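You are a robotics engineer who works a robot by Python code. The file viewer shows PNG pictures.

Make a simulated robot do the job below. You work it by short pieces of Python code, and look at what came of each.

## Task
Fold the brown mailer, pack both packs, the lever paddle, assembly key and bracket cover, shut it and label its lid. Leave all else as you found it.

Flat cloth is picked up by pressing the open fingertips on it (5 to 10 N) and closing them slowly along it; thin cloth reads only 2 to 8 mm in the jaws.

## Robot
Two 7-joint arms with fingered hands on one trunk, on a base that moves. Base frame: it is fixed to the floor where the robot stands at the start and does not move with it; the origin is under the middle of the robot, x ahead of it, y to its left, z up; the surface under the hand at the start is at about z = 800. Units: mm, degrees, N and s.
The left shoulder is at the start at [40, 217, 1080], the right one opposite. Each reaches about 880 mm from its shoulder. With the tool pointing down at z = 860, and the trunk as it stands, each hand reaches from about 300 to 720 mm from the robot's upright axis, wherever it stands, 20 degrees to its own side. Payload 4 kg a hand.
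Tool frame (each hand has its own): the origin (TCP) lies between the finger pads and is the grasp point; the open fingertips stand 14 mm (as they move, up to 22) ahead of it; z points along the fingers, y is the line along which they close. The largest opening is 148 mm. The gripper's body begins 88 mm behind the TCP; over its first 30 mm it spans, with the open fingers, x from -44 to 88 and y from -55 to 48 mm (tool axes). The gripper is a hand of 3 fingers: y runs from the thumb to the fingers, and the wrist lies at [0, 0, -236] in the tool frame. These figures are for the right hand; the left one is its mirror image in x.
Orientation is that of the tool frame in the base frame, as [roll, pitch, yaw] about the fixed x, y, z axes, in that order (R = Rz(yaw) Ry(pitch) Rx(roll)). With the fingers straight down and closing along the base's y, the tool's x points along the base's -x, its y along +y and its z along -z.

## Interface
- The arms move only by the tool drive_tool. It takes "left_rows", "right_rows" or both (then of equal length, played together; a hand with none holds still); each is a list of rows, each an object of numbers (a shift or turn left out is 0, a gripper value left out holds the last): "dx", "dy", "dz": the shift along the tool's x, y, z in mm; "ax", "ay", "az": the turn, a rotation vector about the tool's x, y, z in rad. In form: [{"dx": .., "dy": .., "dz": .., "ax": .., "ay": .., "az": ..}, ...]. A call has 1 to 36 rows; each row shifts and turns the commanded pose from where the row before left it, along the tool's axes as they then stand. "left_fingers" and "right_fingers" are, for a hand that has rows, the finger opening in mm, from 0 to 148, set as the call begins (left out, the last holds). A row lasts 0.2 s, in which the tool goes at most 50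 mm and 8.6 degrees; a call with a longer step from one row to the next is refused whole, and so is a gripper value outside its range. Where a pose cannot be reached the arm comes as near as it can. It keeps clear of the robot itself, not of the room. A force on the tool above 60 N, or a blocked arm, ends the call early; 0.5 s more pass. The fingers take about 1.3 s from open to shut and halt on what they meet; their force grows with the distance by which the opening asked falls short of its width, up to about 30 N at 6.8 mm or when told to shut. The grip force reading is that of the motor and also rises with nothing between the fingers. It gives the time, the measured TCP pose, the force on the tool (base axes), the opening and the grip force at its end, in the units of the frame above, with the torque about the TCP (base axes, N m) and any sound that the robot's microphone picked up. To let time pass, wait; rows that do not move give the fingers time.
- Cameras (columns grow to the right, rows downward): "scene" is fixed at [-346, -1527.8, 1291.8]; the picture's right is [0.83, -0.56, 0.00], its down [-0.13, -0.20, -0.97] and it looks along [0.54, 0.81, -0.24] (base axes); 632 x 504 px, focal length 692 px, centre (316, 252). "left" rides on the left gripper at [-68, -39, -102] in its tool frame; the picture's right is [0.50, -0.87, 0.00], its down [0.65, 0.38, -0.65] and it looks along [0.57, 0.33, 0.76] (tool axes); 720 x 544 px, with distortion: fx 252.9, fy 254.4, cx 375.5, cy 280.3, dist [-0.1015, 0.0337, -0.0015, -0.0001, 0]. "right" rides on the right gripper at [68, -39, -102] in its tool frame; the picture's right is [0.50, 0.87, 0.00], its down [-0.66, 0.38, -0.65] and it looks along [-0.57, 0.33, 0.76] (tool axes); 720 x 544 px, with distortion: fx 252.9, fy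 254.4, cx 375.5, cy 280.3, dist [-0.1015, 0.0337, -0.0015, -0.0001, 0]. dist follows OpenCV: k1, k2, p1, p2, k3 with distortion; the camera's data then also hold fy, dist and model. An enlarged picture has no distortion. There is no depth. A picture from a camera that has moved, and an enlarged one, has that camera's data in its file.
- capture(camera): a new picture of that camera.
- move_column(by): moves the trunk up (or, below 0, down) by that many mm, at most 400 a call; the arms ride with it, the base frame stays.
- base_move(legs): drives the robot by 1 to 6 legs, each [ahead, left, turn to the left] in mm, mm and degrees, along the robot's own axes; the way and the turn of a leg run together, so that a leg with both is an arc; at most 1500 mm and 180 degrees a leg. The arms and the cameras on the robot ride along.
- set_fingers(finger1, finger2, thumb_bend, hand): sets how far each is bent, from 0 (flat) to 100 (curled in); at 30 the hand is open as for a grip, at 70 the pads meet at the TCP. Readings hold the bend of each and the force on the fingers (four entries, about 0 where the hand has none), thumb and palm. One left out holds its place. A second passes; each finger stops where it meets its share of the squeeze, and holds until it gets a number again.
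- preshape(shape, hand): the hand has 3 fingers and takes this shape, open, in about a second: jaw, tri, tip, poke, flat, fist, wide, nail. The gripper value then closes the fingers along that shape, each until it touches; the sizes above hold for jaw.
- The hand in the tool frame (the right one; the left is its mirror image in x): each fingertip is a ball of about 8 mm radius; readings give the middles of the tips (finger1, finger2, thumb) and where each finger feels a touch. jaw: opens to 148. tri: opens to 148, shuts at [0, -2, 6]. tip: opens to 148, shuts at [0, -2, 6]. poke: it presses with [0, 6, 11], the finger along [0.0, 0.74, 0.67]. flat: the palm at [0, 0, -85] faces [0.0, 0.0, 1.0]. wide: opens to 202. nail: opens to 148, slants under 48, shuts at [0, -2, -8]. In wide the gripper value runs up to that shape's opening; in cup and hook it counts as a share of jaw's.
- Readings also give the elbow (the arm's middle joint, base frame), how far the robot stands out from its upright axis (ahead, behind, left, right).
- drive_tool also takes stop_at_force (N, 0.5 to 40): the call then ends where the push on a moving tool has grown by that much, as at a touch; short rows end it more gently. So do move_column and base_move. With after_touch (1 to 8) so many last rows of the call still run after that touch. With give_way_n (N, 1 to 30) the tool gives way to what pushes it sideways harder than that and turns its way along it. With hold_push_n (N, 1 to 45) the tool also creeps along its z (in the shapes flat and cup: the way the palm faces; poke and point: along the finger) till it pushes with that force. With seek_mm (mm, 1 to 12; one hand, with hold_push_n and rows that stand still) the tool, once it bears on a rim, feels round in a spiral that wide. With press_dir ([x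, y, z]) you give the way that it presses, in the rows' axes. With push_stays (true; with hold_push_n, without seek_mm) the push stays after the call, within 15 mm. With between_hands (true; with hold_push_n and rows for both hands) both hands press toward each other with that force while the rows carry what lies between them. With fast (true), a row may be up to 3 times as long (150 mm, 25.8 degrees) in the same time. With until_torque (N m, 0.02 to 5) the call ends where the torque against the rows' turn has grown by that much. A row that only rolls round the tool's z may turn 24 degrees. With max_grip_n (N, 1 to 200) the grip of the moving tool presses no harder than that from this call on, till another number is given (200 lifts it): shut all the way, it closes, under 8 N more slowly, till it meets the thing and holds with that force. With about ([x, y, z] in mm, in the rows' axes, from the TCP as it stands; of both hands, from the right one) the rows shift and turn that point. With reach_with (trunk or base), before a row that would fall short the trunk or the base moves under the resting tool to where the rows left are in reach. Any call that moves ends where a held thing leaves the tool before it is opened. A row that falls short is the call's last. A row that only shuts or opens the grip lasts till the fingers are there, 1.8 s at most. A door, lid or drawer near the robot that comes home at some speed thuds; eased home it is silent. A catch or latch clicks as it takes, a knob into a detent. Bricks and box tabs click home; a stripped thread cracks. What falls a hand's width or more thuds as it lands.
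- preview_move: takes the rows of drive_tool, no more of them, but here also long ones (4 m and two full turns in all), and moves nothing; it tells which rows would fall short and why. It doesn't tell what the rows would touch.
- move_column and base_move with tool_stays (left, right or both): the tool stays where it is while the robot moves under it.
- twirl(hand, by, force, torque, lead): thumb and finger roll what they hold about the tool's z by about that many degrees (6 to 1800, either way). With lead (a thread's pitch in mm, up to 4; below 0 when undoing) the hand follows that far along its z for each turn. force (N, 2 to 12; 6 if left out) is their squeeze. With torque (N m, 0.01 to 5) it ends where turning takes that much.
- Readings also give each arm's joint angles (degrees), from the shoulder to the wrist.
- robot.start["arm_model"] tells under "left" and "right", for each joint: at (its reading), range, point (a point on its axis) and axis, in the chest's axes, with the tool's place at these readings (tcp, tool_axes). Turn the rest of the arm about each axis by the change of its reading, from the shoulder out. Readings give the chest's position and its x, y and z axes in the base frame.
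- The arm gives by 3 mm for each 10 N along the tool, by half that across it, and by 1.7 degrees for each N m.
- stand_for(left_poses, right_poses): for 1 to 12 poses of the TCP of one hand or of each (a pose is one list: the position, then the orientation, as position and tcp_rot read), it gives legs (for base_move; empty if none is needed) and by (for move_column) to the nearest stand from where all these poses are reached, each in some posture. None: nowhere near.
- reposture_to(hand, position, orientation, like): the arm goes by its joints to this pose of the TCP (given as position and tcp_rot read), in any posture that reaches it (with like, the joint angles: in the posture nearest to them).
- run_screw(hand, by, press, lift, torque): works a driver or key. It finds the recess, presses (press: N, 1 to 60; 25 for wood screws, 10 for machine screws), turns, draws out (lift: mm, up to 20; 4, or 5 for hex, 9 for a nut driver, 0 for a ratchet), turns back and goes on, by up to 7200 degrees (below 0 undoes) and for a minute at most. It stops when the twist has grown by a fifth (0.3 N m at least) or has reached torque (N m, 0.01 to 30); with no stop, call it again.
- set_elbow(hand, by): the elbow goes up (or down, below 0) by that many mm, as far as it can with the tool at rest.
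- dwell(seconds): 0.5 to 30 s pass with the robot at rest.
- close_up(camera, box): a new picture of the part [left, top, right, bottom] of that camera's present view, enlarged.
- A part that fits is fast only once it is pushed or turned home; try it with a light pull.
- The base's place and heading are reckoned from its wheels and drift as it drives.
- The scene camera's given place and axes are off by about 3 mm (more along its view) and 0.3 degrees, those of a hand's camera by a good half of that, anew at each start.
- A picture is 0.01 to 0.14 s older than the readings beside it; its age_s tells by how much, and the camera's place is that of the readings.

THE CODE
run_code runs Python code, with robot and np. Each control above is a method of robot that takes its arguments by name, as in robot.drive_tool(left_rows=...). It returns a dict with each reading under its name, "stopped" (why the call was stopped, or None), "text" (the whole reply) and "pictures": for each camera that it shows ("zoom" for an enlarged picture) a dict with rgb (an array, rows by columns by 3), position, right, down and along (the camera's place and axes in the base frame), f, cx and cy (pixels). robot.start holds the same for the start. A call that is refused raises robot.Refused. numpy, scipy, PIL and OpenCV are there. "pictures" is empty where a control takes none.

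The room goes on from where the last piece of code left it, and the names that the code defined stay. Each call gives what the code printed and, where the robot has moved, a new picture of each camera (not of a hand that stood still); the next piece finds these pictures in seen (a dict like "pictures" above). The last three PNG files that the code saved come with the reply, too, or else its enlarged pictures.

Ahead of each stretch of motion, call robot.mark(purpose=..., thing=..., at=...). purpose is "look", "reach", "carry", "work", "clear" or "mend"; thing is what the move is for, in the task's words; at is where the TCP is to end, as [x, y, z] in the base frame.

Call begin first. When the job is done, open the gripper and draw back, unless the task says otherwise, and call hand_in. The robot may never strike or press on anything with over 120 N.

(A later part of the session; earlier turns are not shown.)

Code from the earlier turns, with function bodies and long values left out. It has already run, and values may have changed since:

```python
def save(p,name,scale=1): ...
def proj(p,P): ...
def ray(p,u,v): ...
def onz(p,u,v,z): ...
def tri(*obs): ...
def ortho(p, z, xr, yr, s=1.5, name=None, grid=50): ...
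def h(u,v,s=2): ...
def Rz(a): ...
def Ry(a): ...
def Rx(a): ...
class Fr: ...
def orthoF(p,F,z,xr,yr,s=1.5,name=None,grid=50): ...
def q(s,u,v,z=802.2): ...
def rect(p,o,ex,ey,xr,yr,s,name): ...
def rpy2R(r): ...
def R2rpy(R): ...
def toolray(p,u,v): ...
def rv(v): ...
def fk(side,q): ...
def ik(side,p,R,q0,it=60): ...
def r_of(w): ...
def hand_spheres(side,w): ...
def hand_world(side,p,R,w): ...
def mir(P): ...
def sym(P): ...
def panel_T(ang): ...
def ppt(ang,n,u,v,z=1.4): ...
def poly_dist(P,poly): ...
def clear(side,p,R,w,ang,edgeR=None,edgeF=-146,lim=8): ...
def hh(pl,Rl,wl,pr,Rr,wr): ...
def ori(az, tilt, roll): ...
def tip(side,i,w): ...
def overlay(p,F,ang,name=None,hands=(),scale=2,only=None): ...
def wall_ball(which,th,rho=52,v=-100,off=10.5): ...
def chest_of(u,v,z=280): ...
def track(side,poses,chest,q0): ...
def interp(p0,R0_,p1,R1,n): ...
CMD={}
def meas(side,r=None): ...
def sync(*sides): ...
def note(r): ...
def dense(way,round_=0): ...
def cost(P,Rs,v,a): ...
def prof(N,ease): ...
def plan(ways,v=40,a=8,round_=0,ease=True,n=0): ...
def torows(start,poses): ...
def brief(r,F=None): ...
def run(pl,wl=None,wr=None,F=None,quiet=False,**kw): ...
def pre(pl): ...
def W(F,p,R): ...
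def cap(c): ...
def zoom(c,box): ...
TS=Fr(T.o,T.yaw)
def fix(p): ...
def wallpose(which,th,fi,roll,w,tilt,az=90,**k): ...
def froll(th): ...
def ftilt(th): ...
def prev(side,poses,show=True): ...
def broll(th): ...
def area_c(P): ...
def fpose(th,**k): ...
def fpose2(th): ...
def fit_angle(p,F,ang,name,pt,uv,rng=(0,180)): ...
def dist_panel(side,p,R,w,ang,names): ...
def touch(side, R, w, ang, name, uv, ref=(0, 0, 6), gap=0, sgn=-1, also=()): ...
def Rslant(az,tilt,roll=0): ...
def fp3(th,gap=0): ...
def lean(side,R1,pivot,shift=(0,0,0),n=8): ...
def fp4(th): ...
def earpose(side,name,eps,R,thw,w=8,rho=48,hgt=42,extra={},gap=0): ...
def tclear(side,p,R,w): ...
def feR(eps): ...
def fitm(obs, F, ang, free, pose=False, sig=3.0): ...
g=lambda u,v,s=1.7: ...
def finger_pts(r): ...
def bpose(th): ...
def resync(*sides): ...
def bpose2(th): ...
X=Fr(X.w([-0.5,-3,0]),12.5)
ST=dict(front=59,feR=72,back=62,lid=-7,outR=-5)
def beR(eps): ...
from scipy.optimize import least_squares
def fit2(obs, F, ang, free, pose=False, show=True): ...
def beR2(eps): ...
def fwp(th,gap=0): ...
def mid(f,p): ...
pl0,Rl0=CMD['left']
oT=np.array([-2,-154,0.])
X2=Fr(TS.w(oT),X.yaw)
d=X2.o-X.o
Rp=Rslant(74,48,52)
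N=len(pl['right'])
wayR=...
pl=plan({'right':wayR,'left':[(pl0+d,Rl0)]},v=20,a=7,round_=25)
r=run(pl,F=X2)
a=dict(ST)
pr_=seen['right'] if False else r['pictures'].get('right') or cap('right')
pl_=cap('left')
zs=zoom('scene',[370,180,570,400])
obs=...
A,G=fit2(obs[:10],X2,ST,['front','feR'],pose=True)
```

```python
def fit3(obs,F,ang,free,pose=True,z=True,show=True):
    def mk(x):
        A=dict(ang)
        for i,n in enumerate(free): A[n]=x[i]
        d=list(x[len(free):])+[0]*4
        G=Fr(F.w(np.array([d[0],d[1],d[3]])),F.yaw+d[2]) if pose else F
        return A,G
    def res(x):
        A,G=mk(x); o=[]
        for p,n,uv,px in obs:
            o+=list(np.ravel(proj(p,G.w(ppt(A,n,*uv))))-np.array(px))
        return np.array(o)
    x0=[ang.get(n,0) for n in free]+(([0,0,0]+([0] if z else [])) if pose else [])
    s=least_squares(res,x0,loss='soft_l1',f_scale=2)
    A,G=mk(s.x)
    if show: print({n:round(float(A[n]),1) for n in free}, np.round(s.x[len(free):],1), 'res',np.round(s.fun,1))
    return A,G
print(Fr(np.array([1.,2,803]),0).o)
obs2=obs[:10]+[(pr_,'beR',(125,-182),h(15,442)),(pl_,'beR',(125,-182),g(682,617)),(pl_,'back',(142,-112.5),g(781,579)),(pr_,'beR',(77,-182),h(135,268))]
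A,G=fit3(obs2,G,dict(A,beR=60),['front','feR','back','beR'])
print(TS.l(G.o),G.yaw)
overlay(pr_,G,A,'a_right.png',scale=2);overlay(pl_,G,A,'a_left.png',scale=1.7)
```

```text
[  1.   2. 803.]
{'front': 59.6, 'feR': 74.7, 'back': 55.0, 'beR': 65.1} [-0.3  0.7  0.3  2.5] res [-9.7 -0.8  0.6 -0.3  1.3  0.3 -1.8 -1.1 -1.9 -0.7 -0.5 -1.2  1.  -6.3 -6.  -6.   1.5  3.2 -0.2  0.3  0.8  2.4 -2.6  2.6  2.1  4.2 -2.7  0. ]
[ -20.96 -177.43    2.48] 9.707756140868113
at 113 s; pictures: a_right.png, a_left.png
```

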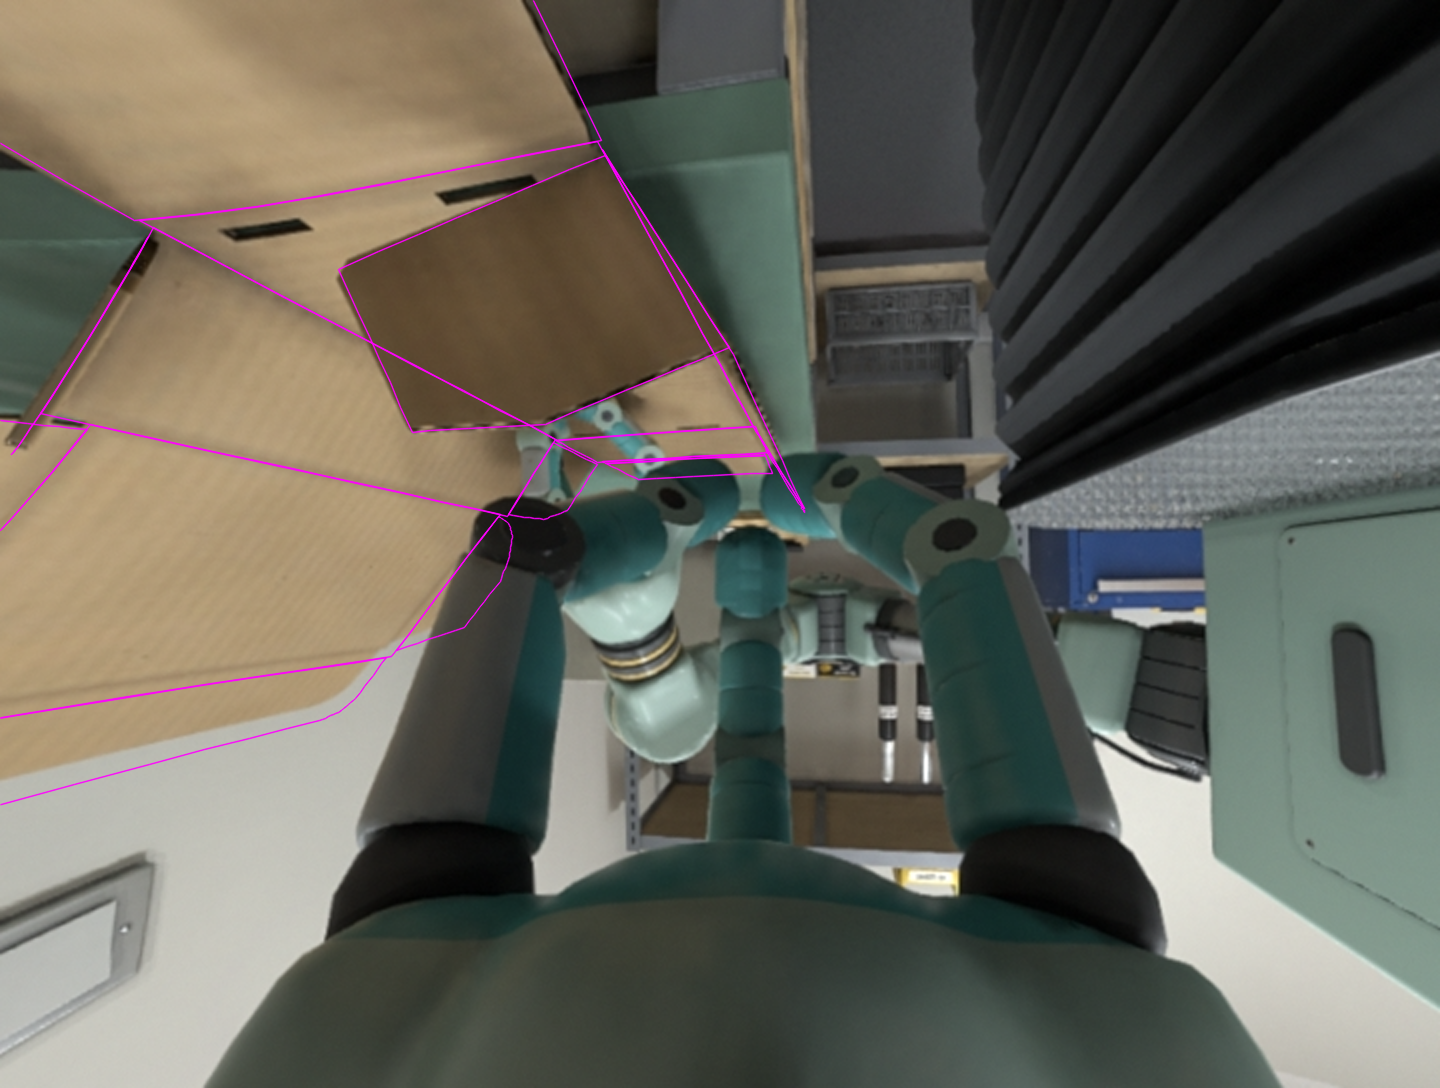

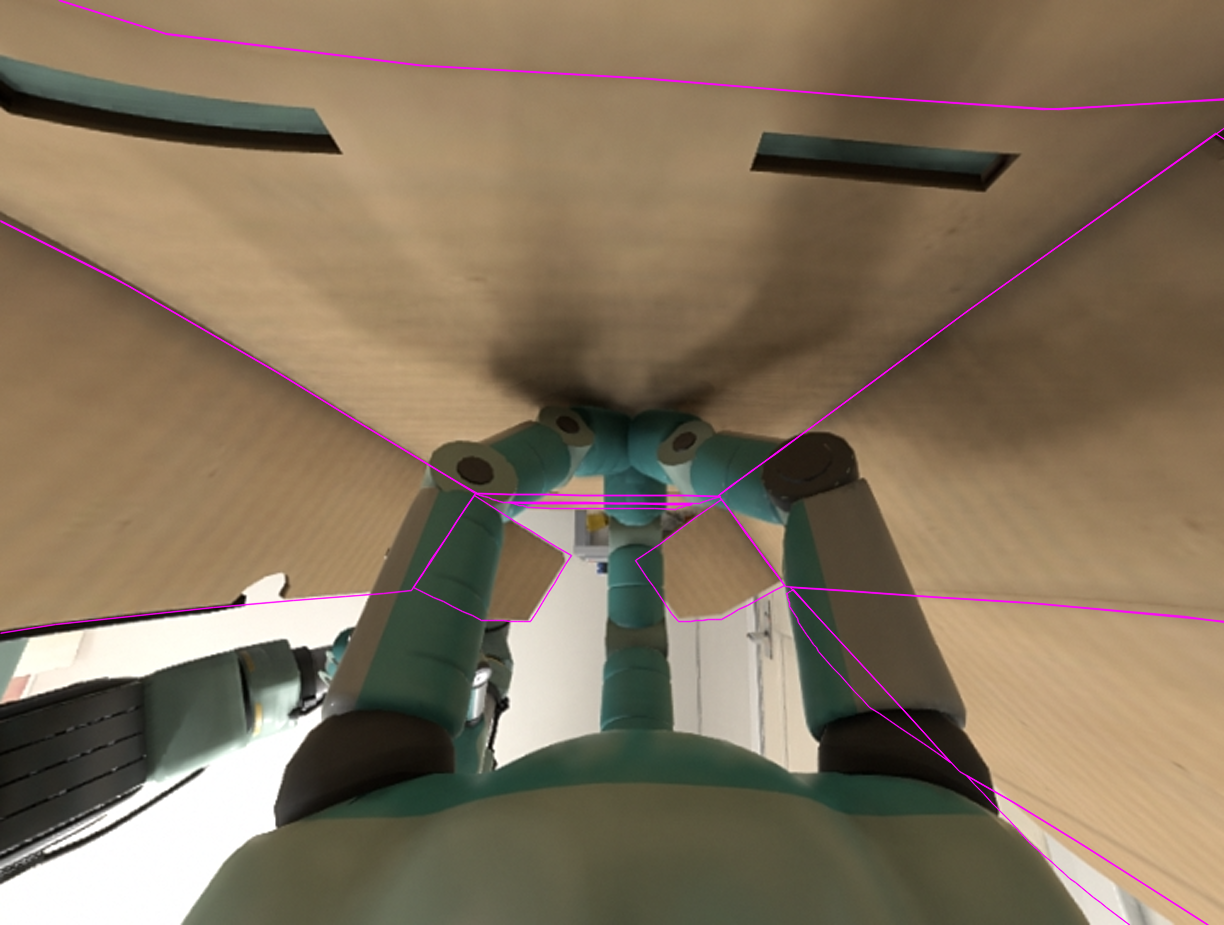

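```python
X=Fr(np.array([G.o[0],G.o[1],800.]),G.yaw); ST.update(front=60,feR=75,back=55,beR=65,lid=-9)
print(TS.l(X.o),X.yaw, X.l(meas('left')[0]), X.l(meas('right')[0]))
sync('right')
Rp=Rslant(80,50,48)
way=[W(X,[-141,-92,84],Rslant(80,49,54)),W(X,[-143,-90,56],Rp),W(X,fwp(60,7)[0],Rp)]+[W(X,fwp(t)[0],Rp) for t in (62,70,80,90)]
pl=plan({'right':way},v=18,a=7,round_=10)
for pr,Rr in pl['right']:
    print(np.round(X.l(pr)), clear('right',X.l(pr),X.R.T@Rr,8,ST,edgeR=-103,edgeF=-122,lim=12))
pre(pl)
```

```text
[ -20.96 -177.43    0.  ] 9.707756140868113 [16.97 22.21 14.2 ] [-110.8   -91.87   97.5 ]
[-117.  -92.   95.] {}
[-130.  -92.   89.] {}
[-141.  -92.   78.] {}
[-143.  -90.   61.] {'front': (8.9, 'thm'), 'feR': (9.8, 'thm')}
[-138.  -89.   44.] {'front': (11.0, 'thm'), 'feR': (11.0, 'thm')}
[-130.  -87.   30.] {'front': (5.5, 'f2m'), 'feR': (10.3, 'thm')}
[-116.  -87.   40.] {'front': (-6.9, 'f2d'), 'feR': (-5.1, 'thm')}
[-106.  -87.   49.] {'front': (-8.6, 'thd'), 'feR': (-9.3, 'thm')}
[-100.  -87.   53.] {'front': (-3.7, 'thd'), 'feR': (-11.1, 'thm')}
9 rows; preview: right hand would fall short: row 3 (row 3: joint 4 at its end (1 is at the shoulder); short by 8.0 mm and 1.0 degrees; another posture of the arm reaches the last pose; with reach_with the robot looks for a place from which the rows are in reach)
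right fingertips at the last pose, as now bent (base frame): [[453.0, -655.0, 847.0], [467.0, -646.0, 858.0], [474.0, -658.0, 843.0]]
at 113 s; pictures: scene
```

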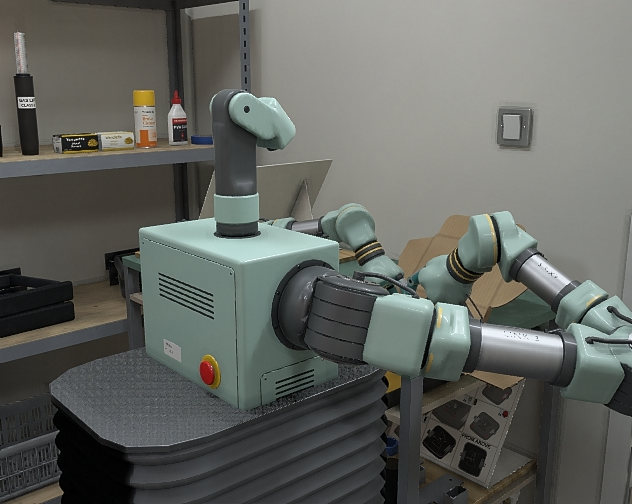

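```python
for az,tilt,roll in [(84,54,44),(86,56,42),(88,58,40)]:
    Rp=Rslant(az,tilt,roll)
    way=[W(X,[-138,-98,82],Rslant(az,tilt,50)),W(X,[-141,-92,54],Rp),W(X,fwp(60,7)[0],Rp)]+[W(X,fwp(t)[0],Rp) for t in (62,70,80,90)]
    pl=plan({'right':way},v=16,a=7,round_=10)
    r=robot.preview_move(right_rows=torows(CMD['right'],pl['right']) if False else None) if False else None
    pre(pl)
    print([ (np.round(X.l(pr)).tolist(), clear('right',X.l(pr),X.R.T@Rr,8,ST,edgeR=-103,edgeF=-122,lim=8)) for pr,Rr in pl['right'][:7]])
```

```text
10 rows; preview: every row is in reach
right fingertips at the last pose, as now bent (base frame): [[453.0, -655.0, 847.0], [466.0, -646.0, 858.0], [472.0, -658.0, 842.0]]
[([-116.0, -93.0, 95.0], {}), ([-126.0, -95.0, 89.0], {}), ([-138.0, -97.0, 79.0], {}), ([-140.0, -94.0, 65.0], {'front': (7.1, 'thm')}), ([-140.0, -91.0, 50.0], {}), ([-136.0, -89.0, 36.0], {}), ([-126.0, -87.0, 31.0], {'front': (0.9, 'f2m'), 'feR': (7.5, 'thm')})]
10 rows; preview: every row is in reach
right fingertips at the last pose, as now bent (base frame): [[452.0, -656.0, 847.0], [466.0, -647.0, 859.0], [472.0, -657.0, 842.0]]
[([-116.0, -93.0, 95.0], {}), ([-126.0, -95.0, 89.0], {}), ([-138.0, -97.0, 79.0], {}), ([-140.0, -94.0, 64.0], {'front': (6.4, 'thm'), 'feR': (7.2, 'thm')}), ([-140.0, -91.0, 49.0], {}), ([-137.0, -89.0, 35.0], {}), ([-127.0, -87.0, 31.0], {'front': (0.4, 'f2m')})]
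10 rows; preview: every row is in reach
right fingertips at the last pose, as now bent (base frame): [[451.0, -656.0, 848.0], [465.0, -647.0, 859.0], [471.0, -657.0, 842.0]]
[([-116.0, -93.0, 95.0], {}), ([-127.0, -95.0, 89.0], {}), ([-138.0, -97.0, 79.0], {}), ([-140.0, -94.0, 64.0], {'front': (5.7, 'thm'), 'feR': (6.4, 'thm')}), ([-140.0, -91.0, 49.0], {}), ([-138.0, -89.0, 33.0], {}), ([-128.0, -87.0, 30.0], {'front': (0.3, 'f2m')})]
at 113 s; pictures: scene
```

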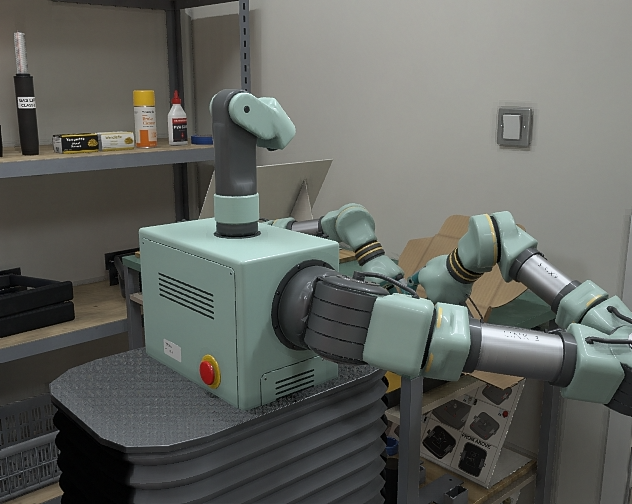

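```python
def T1(o): return o[0] if isinstance(o,tuple) else o
def sidepose(side,phi,beta,tilt,w,L,gap=0,u=0,base=None,az=None,roll=0):
    sfx='R' if side=='right' else 'L'; sg=-1 if side=='right' else 1
    a=dict(ST if base is None else base); a.update({'out'+sfx:phi,'sp'+sfx:beta/2,'in'+sfx:beta/2})
    R=Rslant(90 if az is None else az,tilt,roll) if side=='right' else MIR(Rslant(90 if az is None else az,tilt,roll))
    ref=(tip(side,0,w)+tip(side,1,w))/2
    p=T1(touch(side,R,w,a,'in'+sfx,(u,sg*(189.5+L)),ref=tuple(ref),gap=gap))
    return p,R,a
def MIR(R):
    return np.diag([1,-1,1.])@R@np.diag([-1,1,1.])
print([tip('right',i,100) for i in range(3)])
B1=dict(ST,front=78)
S=[(-4,0,75,42,10),(-4,0,75,42,0),(10,5,74,42,0),(30,12,68,42,0),(50,20,62,42,0),(70,25,56,42,0),(85,30,52,42,0)]
for phi,b,t,L,gp in S:
    p,R,a=sidepose('right',phi,b,t,96,L,gp,base=B1)
    print(phi,b,np.round(p),np.round(p+R@tip('right',0,96)),np.round(p+R@tip('right',2,96)),clear('right',p,R,96,a,edgeR=-103,edgeF=-122,lim=12))
Rp=Rslant(84,54,44)
way1=[W(X,[-138,-98,82],Rslant(84,54,50)),W(X,[-141,-92,54],Rp),W(X,fwp(60,7)[0],Rp)]+[W(X,fwp(t)[0],Rp) for t in (62,70,80,90)]
pl1=plan({'right':way1},v=16,a=7,round_=10)
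sv=CMD['right']; CMD['right']=pl1['right'][-1]
p0,R0s,_=sidepose('right',-4,0,75,96,42,10,base=B1)
way2=[W(X,[-112,-150,80],Rslant(86,56,36)),W(X,[-70,-290,60],Rslant(90,66,16)),W(X,[-10,-305,-25],Rslant(90,74,3)),W(X,p0+[0,-45,-8],R0s),W(X,p0,R0s)]
pl2=plan({'right':way2},v=40,a=8,round_=30)
for i,(pr,Rr) in enumerate(pl2['right']):
    w=min(96,8+(i+1)*22); print(np.round(X.l(pr)),w,clear('right',X.l(pr),X.R.T@Rr,w,B1,edgeR=-103,edgeF=-122,lim=15))
CMD['right']=sv
pre({'right':pl1['right']+pl2['right']+[W(X,*sidepose('right',phi,b,t,96,L,gp,base=B1)[:2]) for phi,b,t,L,gp in S[1:]]})
```

```text
[array([50.23, 29.  ,  6.  ]), array([-50.23,  29.  ,   6.  ]), array([  0., -58.,   6.])]
-4 0 [   0. -242.  -66.] [ -48. -229.  -41.] [   0. -251. -122.] {'inR': (9.6, 'f2m')}
-4 0 [   0. -243.  -54.] [ -48. -230.  -29.] [   0. -251. -110.] {'inR': (-0.3, 'f2m')}
10 5 [   0. -245.  -11.] [ -48. -232.   14.] [   0. -255.  -67.] {'inR': (-0.2, 'f2m')}
30 12 [   0. -232.   37.] [ -48. -216.   61.] [  -0. -248.  -17.] {'inR': (-0.4, 'f1d')}
50 20 [   0. -203.   74.] [ -48. -185.   96.] [  -0. -224.   21.] {'inR': (-0.4, 'f1d')}
70 25 [   0. -165.   95.] [ -48. -144.  114.] [  -0. -191.   45.] {'inR': (-0.4, 'f1d')}
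85 30 [   0. -132.   99.] [ -48. -110.  117.] [  -0. -162.   51.] {'inR': (-0.4, 'f1d')}
[-103. -101.   59.] 30 {'front': (-5.0, 'thd'), 'feR': (-5.0, 'thd')}
[-108. -130.   71.] 52 {}
[-107. -167.   77.] 74 {}
[ -96. -205.   72.] 96 {}
[ -84. -242.   67.] 96 {}
[ -73. -279.   61.] 96 {}
[ -52. -295.   34.] 96 {}
[ -29. -300.    2.] 96 {}
[ -10. -302.  -31.] 96 {}
[  -1. -287.  -66.] 96 {}
[  -0. -257.  -69.] 96 {}
[  -0. -242.  -66.] 96 {'inR': (7.5, 'f2m')}
28 rows; preview: every row is in reach
right fingertips at the last pose, as now bent (base frame): [[560.0, -680.0, 900.0], [580.0, -676.0, 900.0], [572.0, -689.0, 886.0]]
at 113 s; pictures: scene
```

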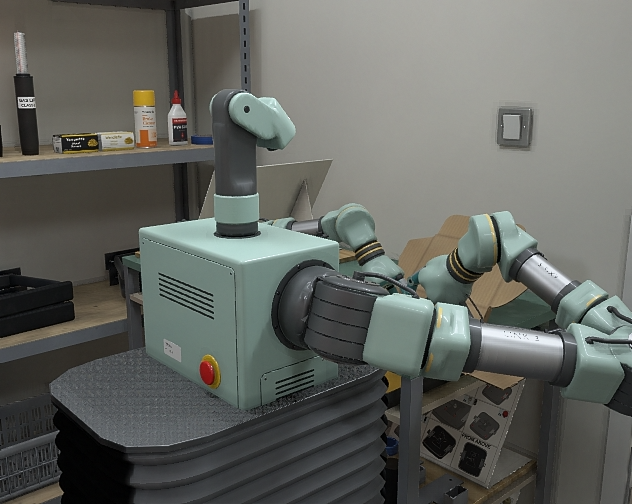

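```python
robot.mark(purpose='work', thing='stand the front wall of the mailer up', at=[float(x) for x in way1[-1][0]])
pl1=plan({'right':way1},v=16,a=7,round_=10)
r=run(pl1,F=X)
if not r['stopped']:
    robot.mark(purpose='reach', thing='right side wall of the mailer', at=[float(x) for x in X.w(p0)])
    pl2=plan({'right':[W(X,[-116,-120,66],Rslant(85,55,41))]+[W(X,[-112,-160,80],Rslant(86,56,36))]+way2[1:]},v=38,a=8,round_=30)
    k=3
    r=run({'right':pl2['right'][:k]},F=X,quiet=True)
    r=run({'right':pl2['right'][k:]},wr=96,F=X)
    pr_=cap('right'); overlay(pr_,X,B1,'a_right.png',scale=1.7)
    pl_=cap('left'); overlay(pl_,X,B1,'a_left.png',scale=1.7)
    zs=zoom('scene',[370,200,600,460]); overlay(fix(zs),X,B1,'a_scene.png',scale=1.5)
```

```text
t 115.5 stopped: None
  left pos [ 562.  -530.8  814.2] box [16.98 22.31 14.2 ] err [-0.89 -2.   10.12] 0.8 F [-2.6, -4.6, 20.9] T [-0.08, 0.06, 0.01] w 6.0 g 13.9 ff [0.0, 0.0, 0.1, 0.0, 33.5, 0.0]
  right pos [ 463.7 -658.4  854.5] box [-101.42  -86.88   54.5 ] err [-0.4  -0.13  1.57] 0.1 F [-1.9, -0.5, -0.8] T [-0.02, 0.08, -0.05] w 9.3 g 0.0 ff [0.1, 0.0, 0.1, 0.0, 1.5, 0.0]
  | left_touch: [-, -, [-2.2, -2.0, 7.1]]
  | right_touch: [-, -, [-6.6, -29.3, -12.0]]
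  | right joints allow a turn about the tool's z of: [70.0, -280.0]
t 119.1 stopped: None
  left pos [ 562.1 -530.7  814.2] box [17.1 22.4 14.2] err [-0.79 -1.9  10.12] 0.8 F [-2.8, -4.0, 22.4] T [-0.09, 0.03, -0.02] w 6.0 g 14.2 ff [0.0, 0.0, 0.0, 0.0, 33.9, 0.0]
  right pos [ 589.4 -791.1  731.7] box [   0.1  -238.88  -68.3 ] err [-0.41  2.98 -2.16] 0.6 F [0.2, 0.6, -0.1] T [-0.01, -0.04, 0.0] w 94.5 g 0.1 ff [0.0, 0.1, 0.0, 0.0, 0.0, 0.0]
  | left_touch: [-, -, [-2.1, -1.7, 7.4]]
  | right joints allow a turn about the tool's z of: [110.0, -240.0]
at 119 s; pictures: scene, right, a_right.png, a_left.png, a_scene.png
```

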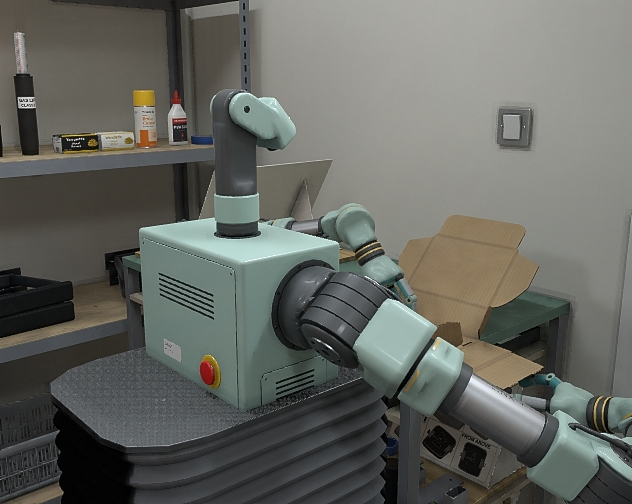

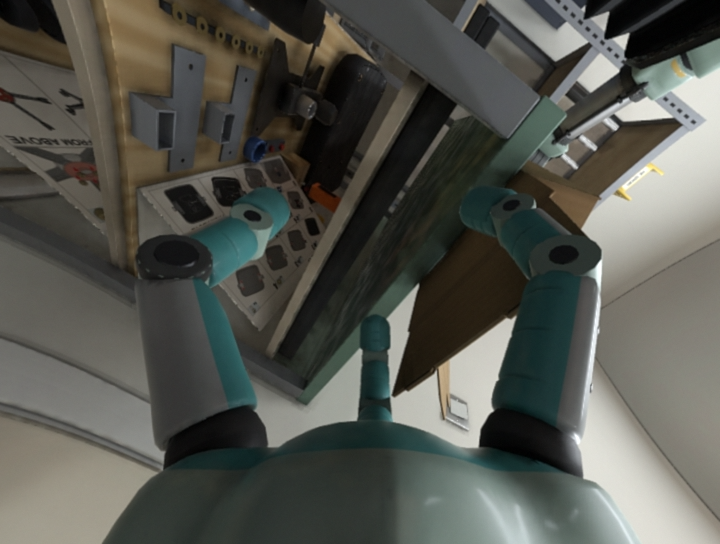

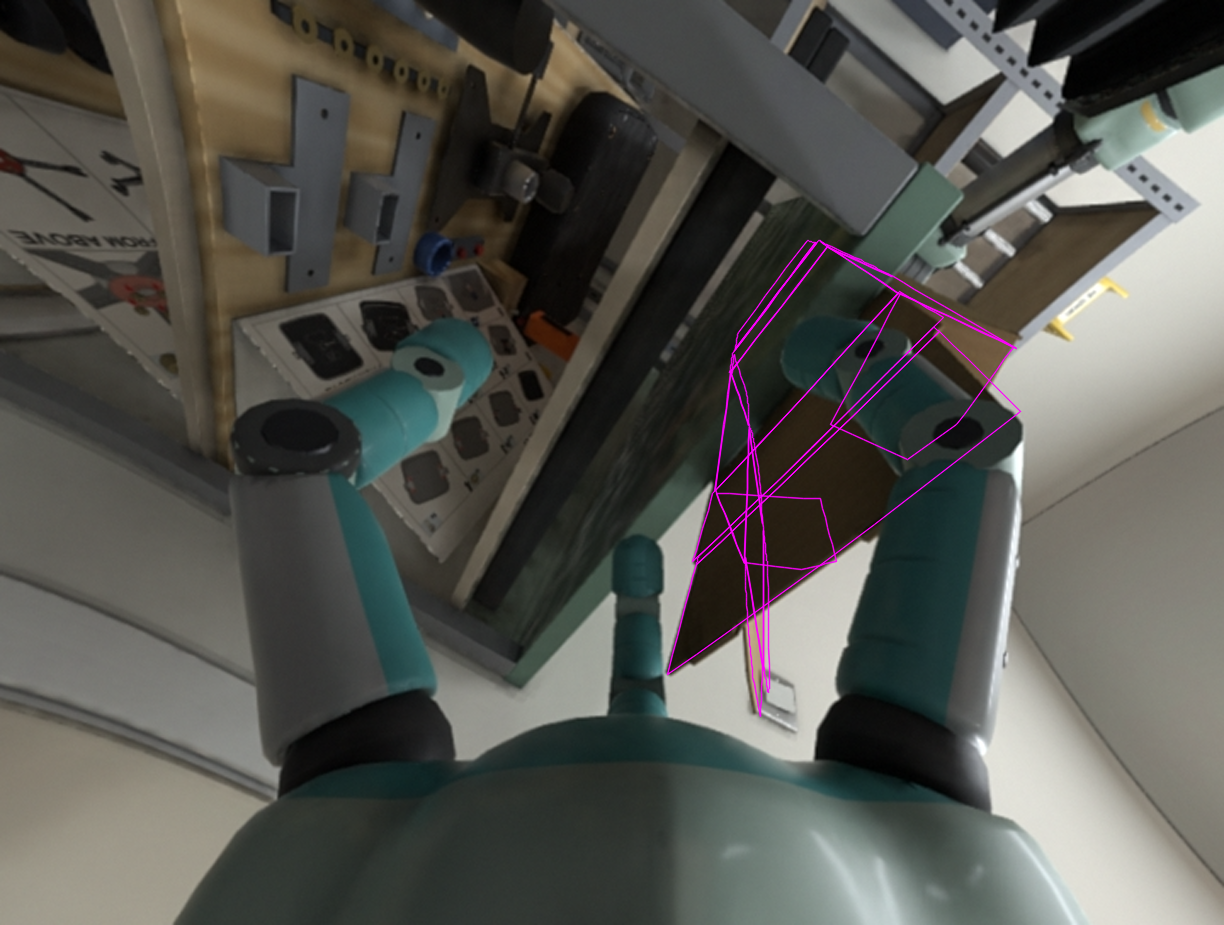

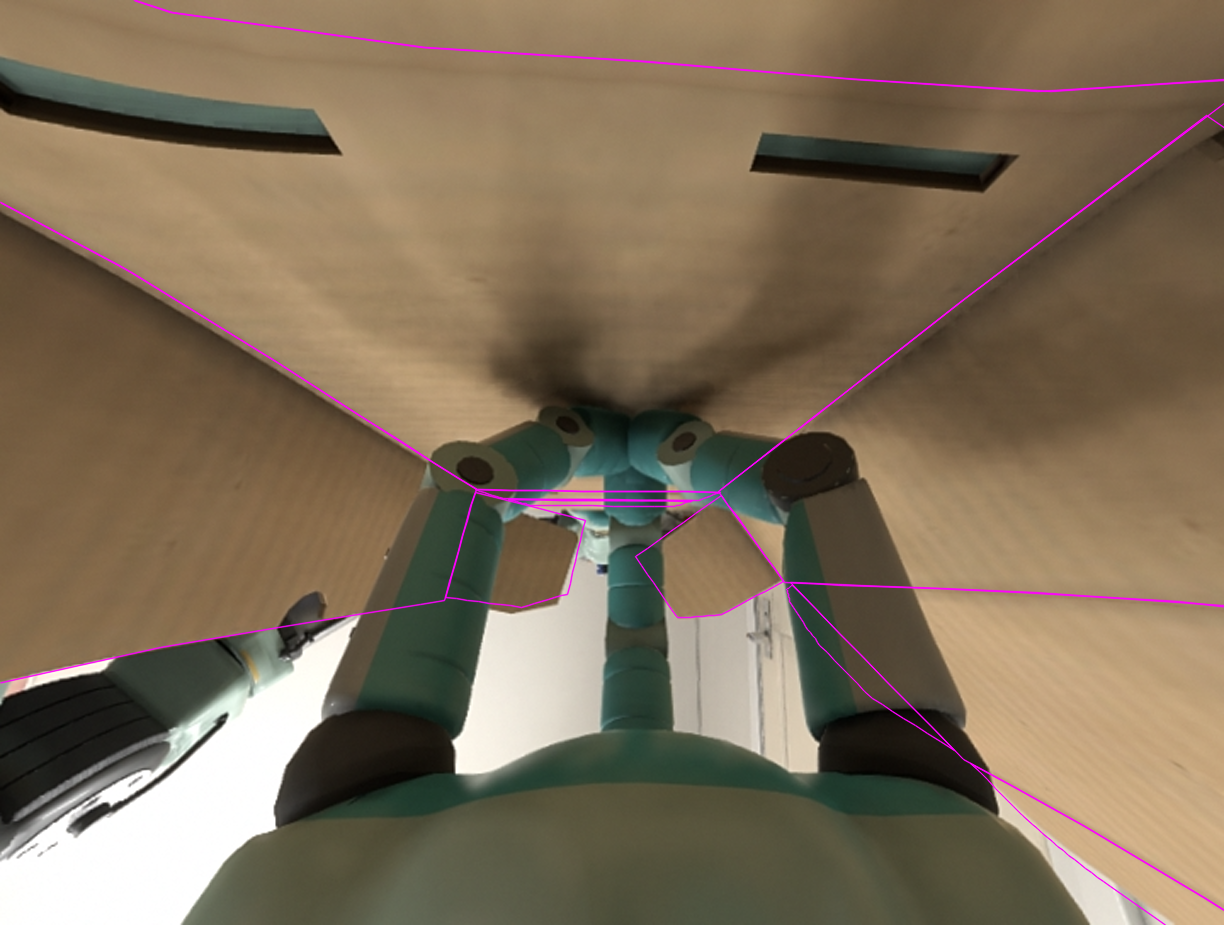

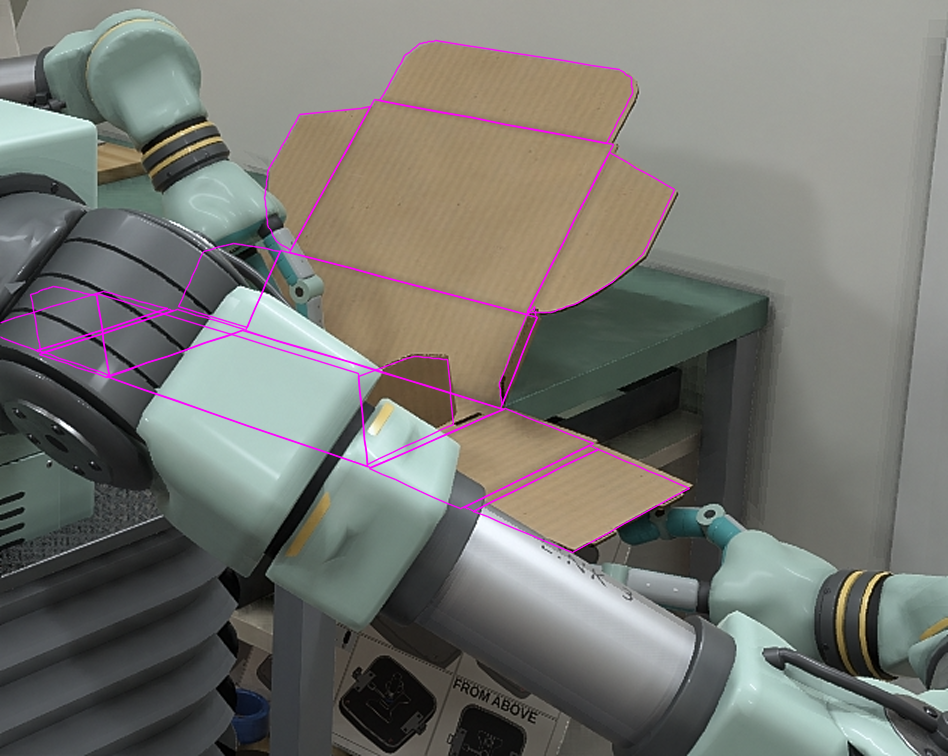

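```python
ST.update(front=77); B1=dict(ST)
sync('right')
S2=[(-4,0,75,42,0),(10,5,74,42,0),(20,8,71,42,0),(30,12,68,42,0),(40,16,65,42,0),(50,20,62,42,0),(60,23,59,42,0),(70,25,56,42,0)]
way=[W(X,*sidepose('right',phi,b,t,96,L,gp,base=B1)[:2]) for phi,b,t,L,gp in S2]
pl=plan({'right':way},v=22,a=7); pre(pl)
robot.mark(purpose='work', thing='fold the right side wall up', at=[float(x) for x in way[-1][0]])
r=run(pl,F=X)
a=sidepose('right',70,25,56,96,42,0,base=B1)[2]
def views(a,F=None,box=[370,180,600,440],left=True):
    global pr_,pl_,zs
    F=F or X
    pr_=cap('right'); overlay(pr_,F,a,'a_right.png',scale=1.7)
    pl_=cap('left'); overlay(pl_,F,a,'a_left.png',scale=1.7)
    zs=fix(zoom('scene',box)); overlay(zs,F,a,'a_scene.png',scale=1.5)
views(a)
```

```text
11 rows; preview: every row is in reach
right fingertips at the last pose, as now bent (base frame): [[526.0, -708.0, 916.0], [620.0, -692.0, 916.0], [581.0, -747.0, 846.0]]
t 121.8 stopped: None
  left pos [ 562.1 -530.7  814.2] box [17.1 22.4 14.2] err [-0.79 -1.9  10.12] 0.8 F [-2.2, -3.6, 22.1] T [-0.09, 0.02, -0.05] w 6.5 g 14.3 ff [0.0, 0.0, 0.1, 0.0, 33.9, 0.0]
  right pos [ 577.5 -719.5  897.1] box [   0.44 -166.3    97.1 ] err [ 0.65 -1.16  2.59] 0.3 F [0.4, -1.1, -0.1] T [0.01, 0.0, -0.01] w 96.8 g 0.1 ff [0.2, 0.7, 0.0, 0.1, 0.0, 0.0]
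  | left_touch: [-, -, [-1.8, -1.6, 6.9]]
  | right_touch: [-, [-48.7, 32.9, 14.9], -]
  | right joints allow a turn about the tool's z of: [60.0, -280.0]
at 122 s; pictures: scene, right, a_right.png, a_left.png, a_scene.png
```

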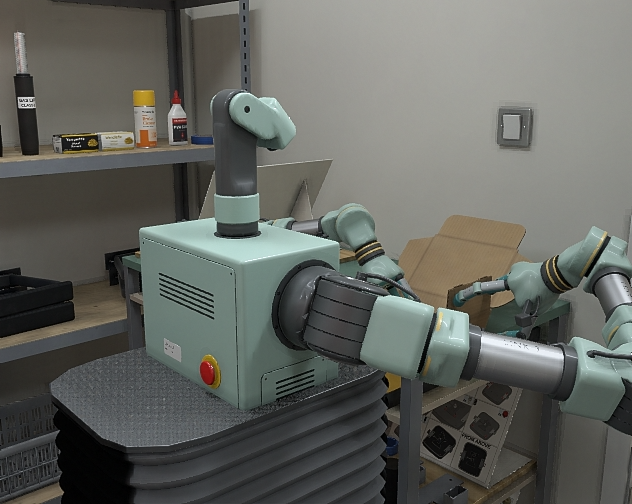

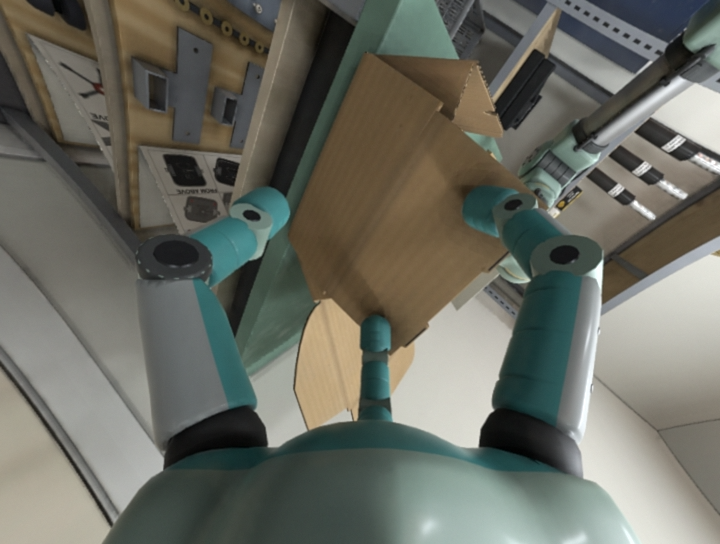

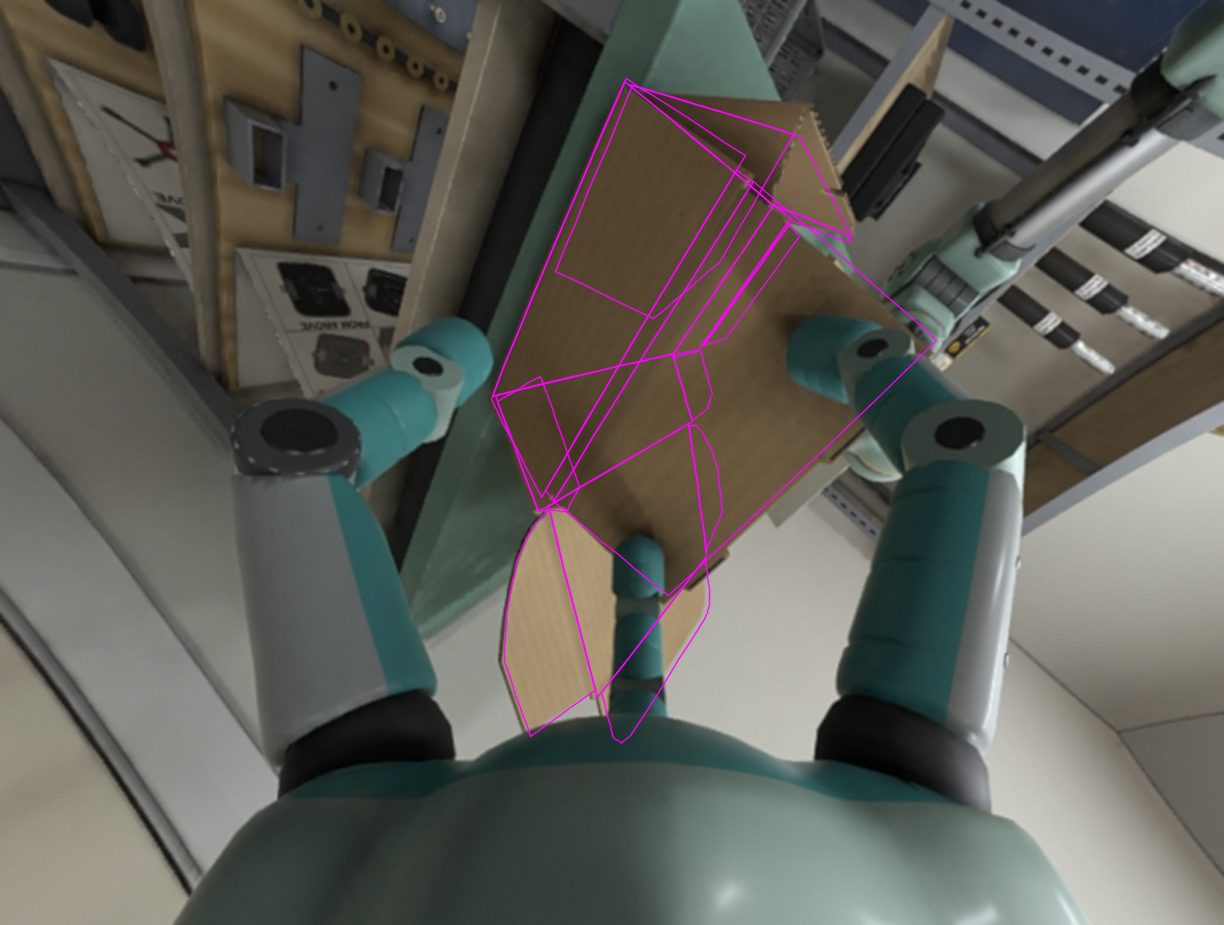

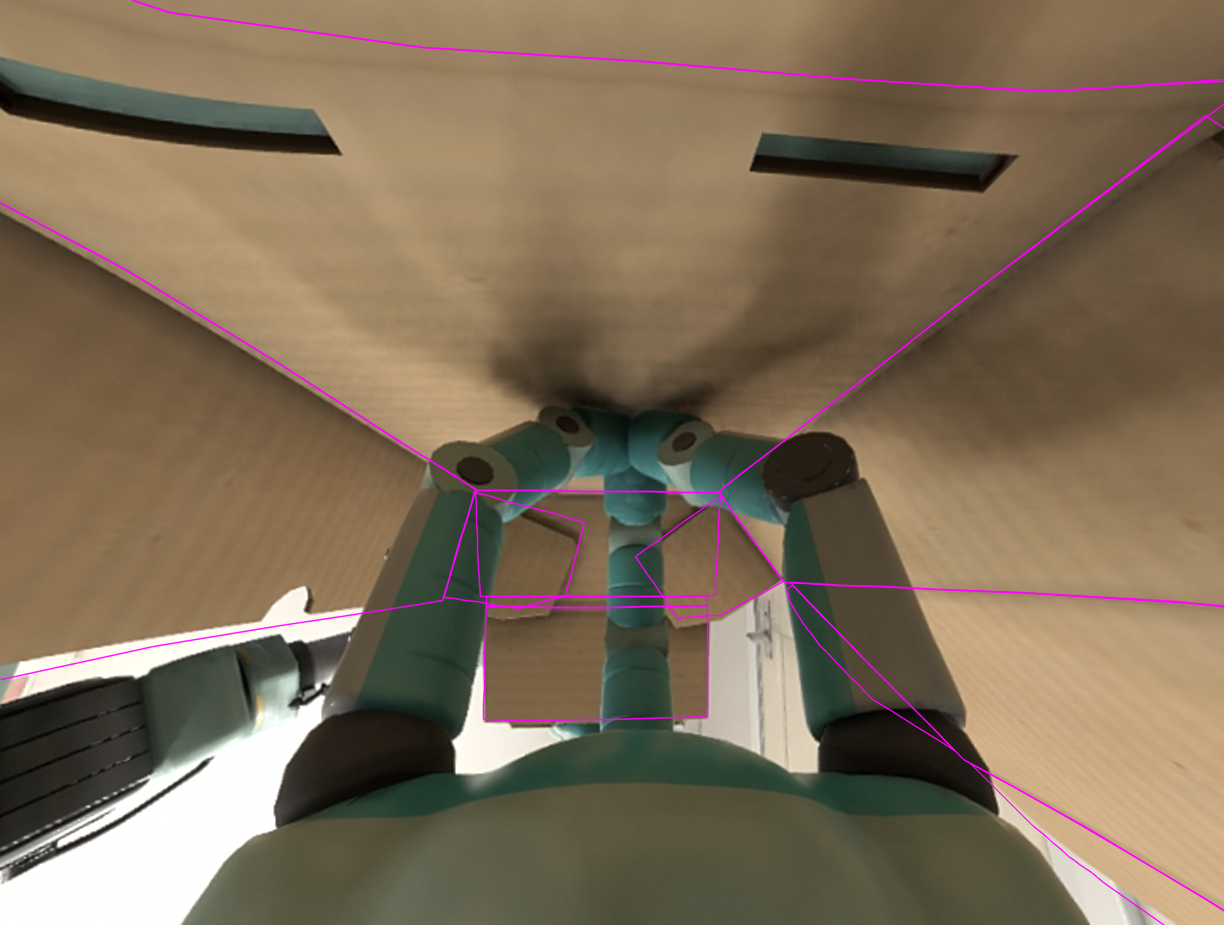

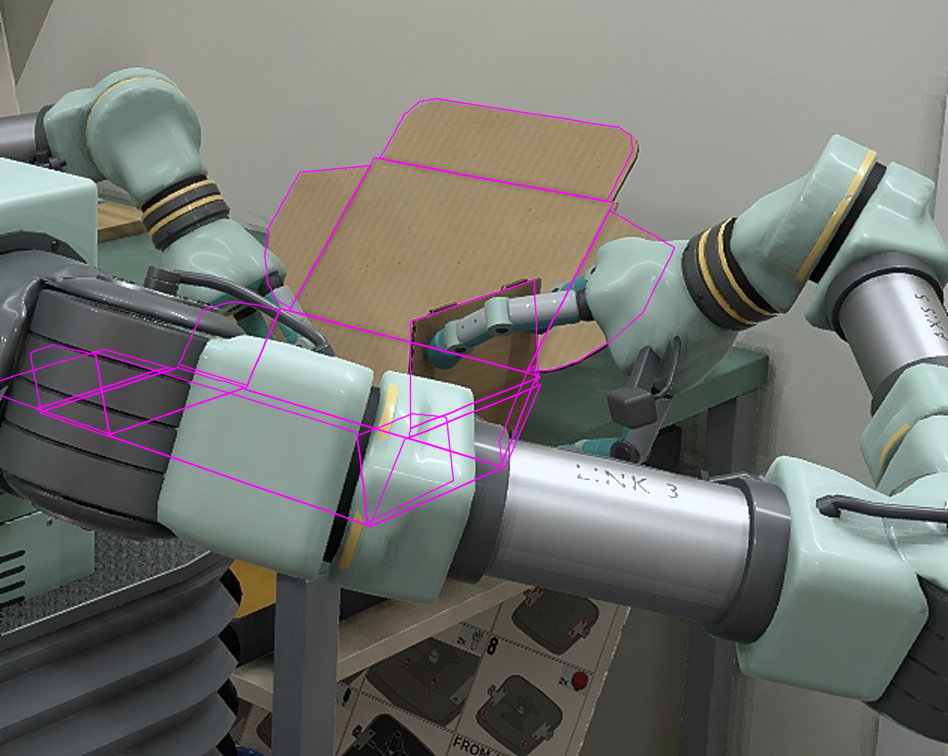

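```python
ST.update(front=68,back=54); B1=dict(ST)
sync('right')
S3=[(78,30,54,46,0),(84,38,52,50,0),(88,50,50,53,0),(90,62,48,54,0)]
for phi,b,t,L,gp in S3:
    p,R,a=sidepose('right',phi,b,t,96,L,gp,base=B1)
    print(phi,b,np.round(p),np.round(p+R@tip('right',0,96)),np.round(p+R@tip('right',2,96)),clear('right',p,R,96,dict(a,feR=90,beR=90),edgeR=-103,edgeF=-122,lim=12))
way=[W(X,*sidepose('right',phi,b,t,96,L,gp,base=B1)[:2]) for phi,b,t,L,gp in S3]
pl=plan({'right':way},v=14,a=7); pre(pl)
robot.mark(purpose='work', thing='roll the right side wall over the ears', at=[float(x) for x in way[-1][0]])
r=run(pl,F=X)
a=dict(a,feR=95,beR=95)
views(a)
```

```text
78 30 [   0. -144.  102.] [ -48. -123.  121.] [  -0. -173.   53.] {'inR': (-0.4, 'f1d')}
84 38 [   0. -124.  104.] [ -48. -102.  123.] [  -0. -153.   56.] {'inR': (-0.4, 'f1d')}
88 50 [   0. -104.  100.] [-48. -81. 117.] [  -0. -135.   53.] {'outR': (9.2, 'thd'), 'inR': (-0.4, 'f1d')}
90 62 [  0. -91.  91.] [-48. -68. 108.] [  -0. -124.   46.] {'feR': (10.4, 'thd'), 'outR': (0.0, 'thd'), 'inR': (-0.4, 'f1d')}
8 rows; preview: every row is in reach
right fingertips at the last pose, as now bent (base frame): [[511.0, -632.0, 907.0], [607.0, -615.0, 907.0], [569.0, -679.0, 845.0]]
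t 124.0 stopped: None
  left pos [ 562.1 -530.7  814.2] box [17.1 22.4 14.2] err [-0.79 -1.9  10.12] 0.8 F [-1.8, -4.0, 22.4] T [-0.1, 0.02, 0.03] w 6.5 g 13.9 ff [0.0, 0.0, 0.0, 0.0, 33.7, 0.0]
  right pos [ 562.3 -648.8  891.6] box [ -2.62 -94.05  91.6 ] err [-2.13 -3.06  0.12] 0.3 F [0.8, -1.6, 2.2] T [0.08, -0.06, -0.14] w 95.2 g 0.1 ff [0.0, 3.3, 0.0, 0.0, 0.0, 0.1]
  | left_touch: [-, -, [-2.4, -1.7, 6.6]]
  | right_touch: [-, [-52.9, 25.1, 15.4], -]
  | right joints allow a turn about the tool's z of: [50.0, -290.0]
at 124 s; pictures: scene, right, a_right.png, a_left.png, a_scene.png
```

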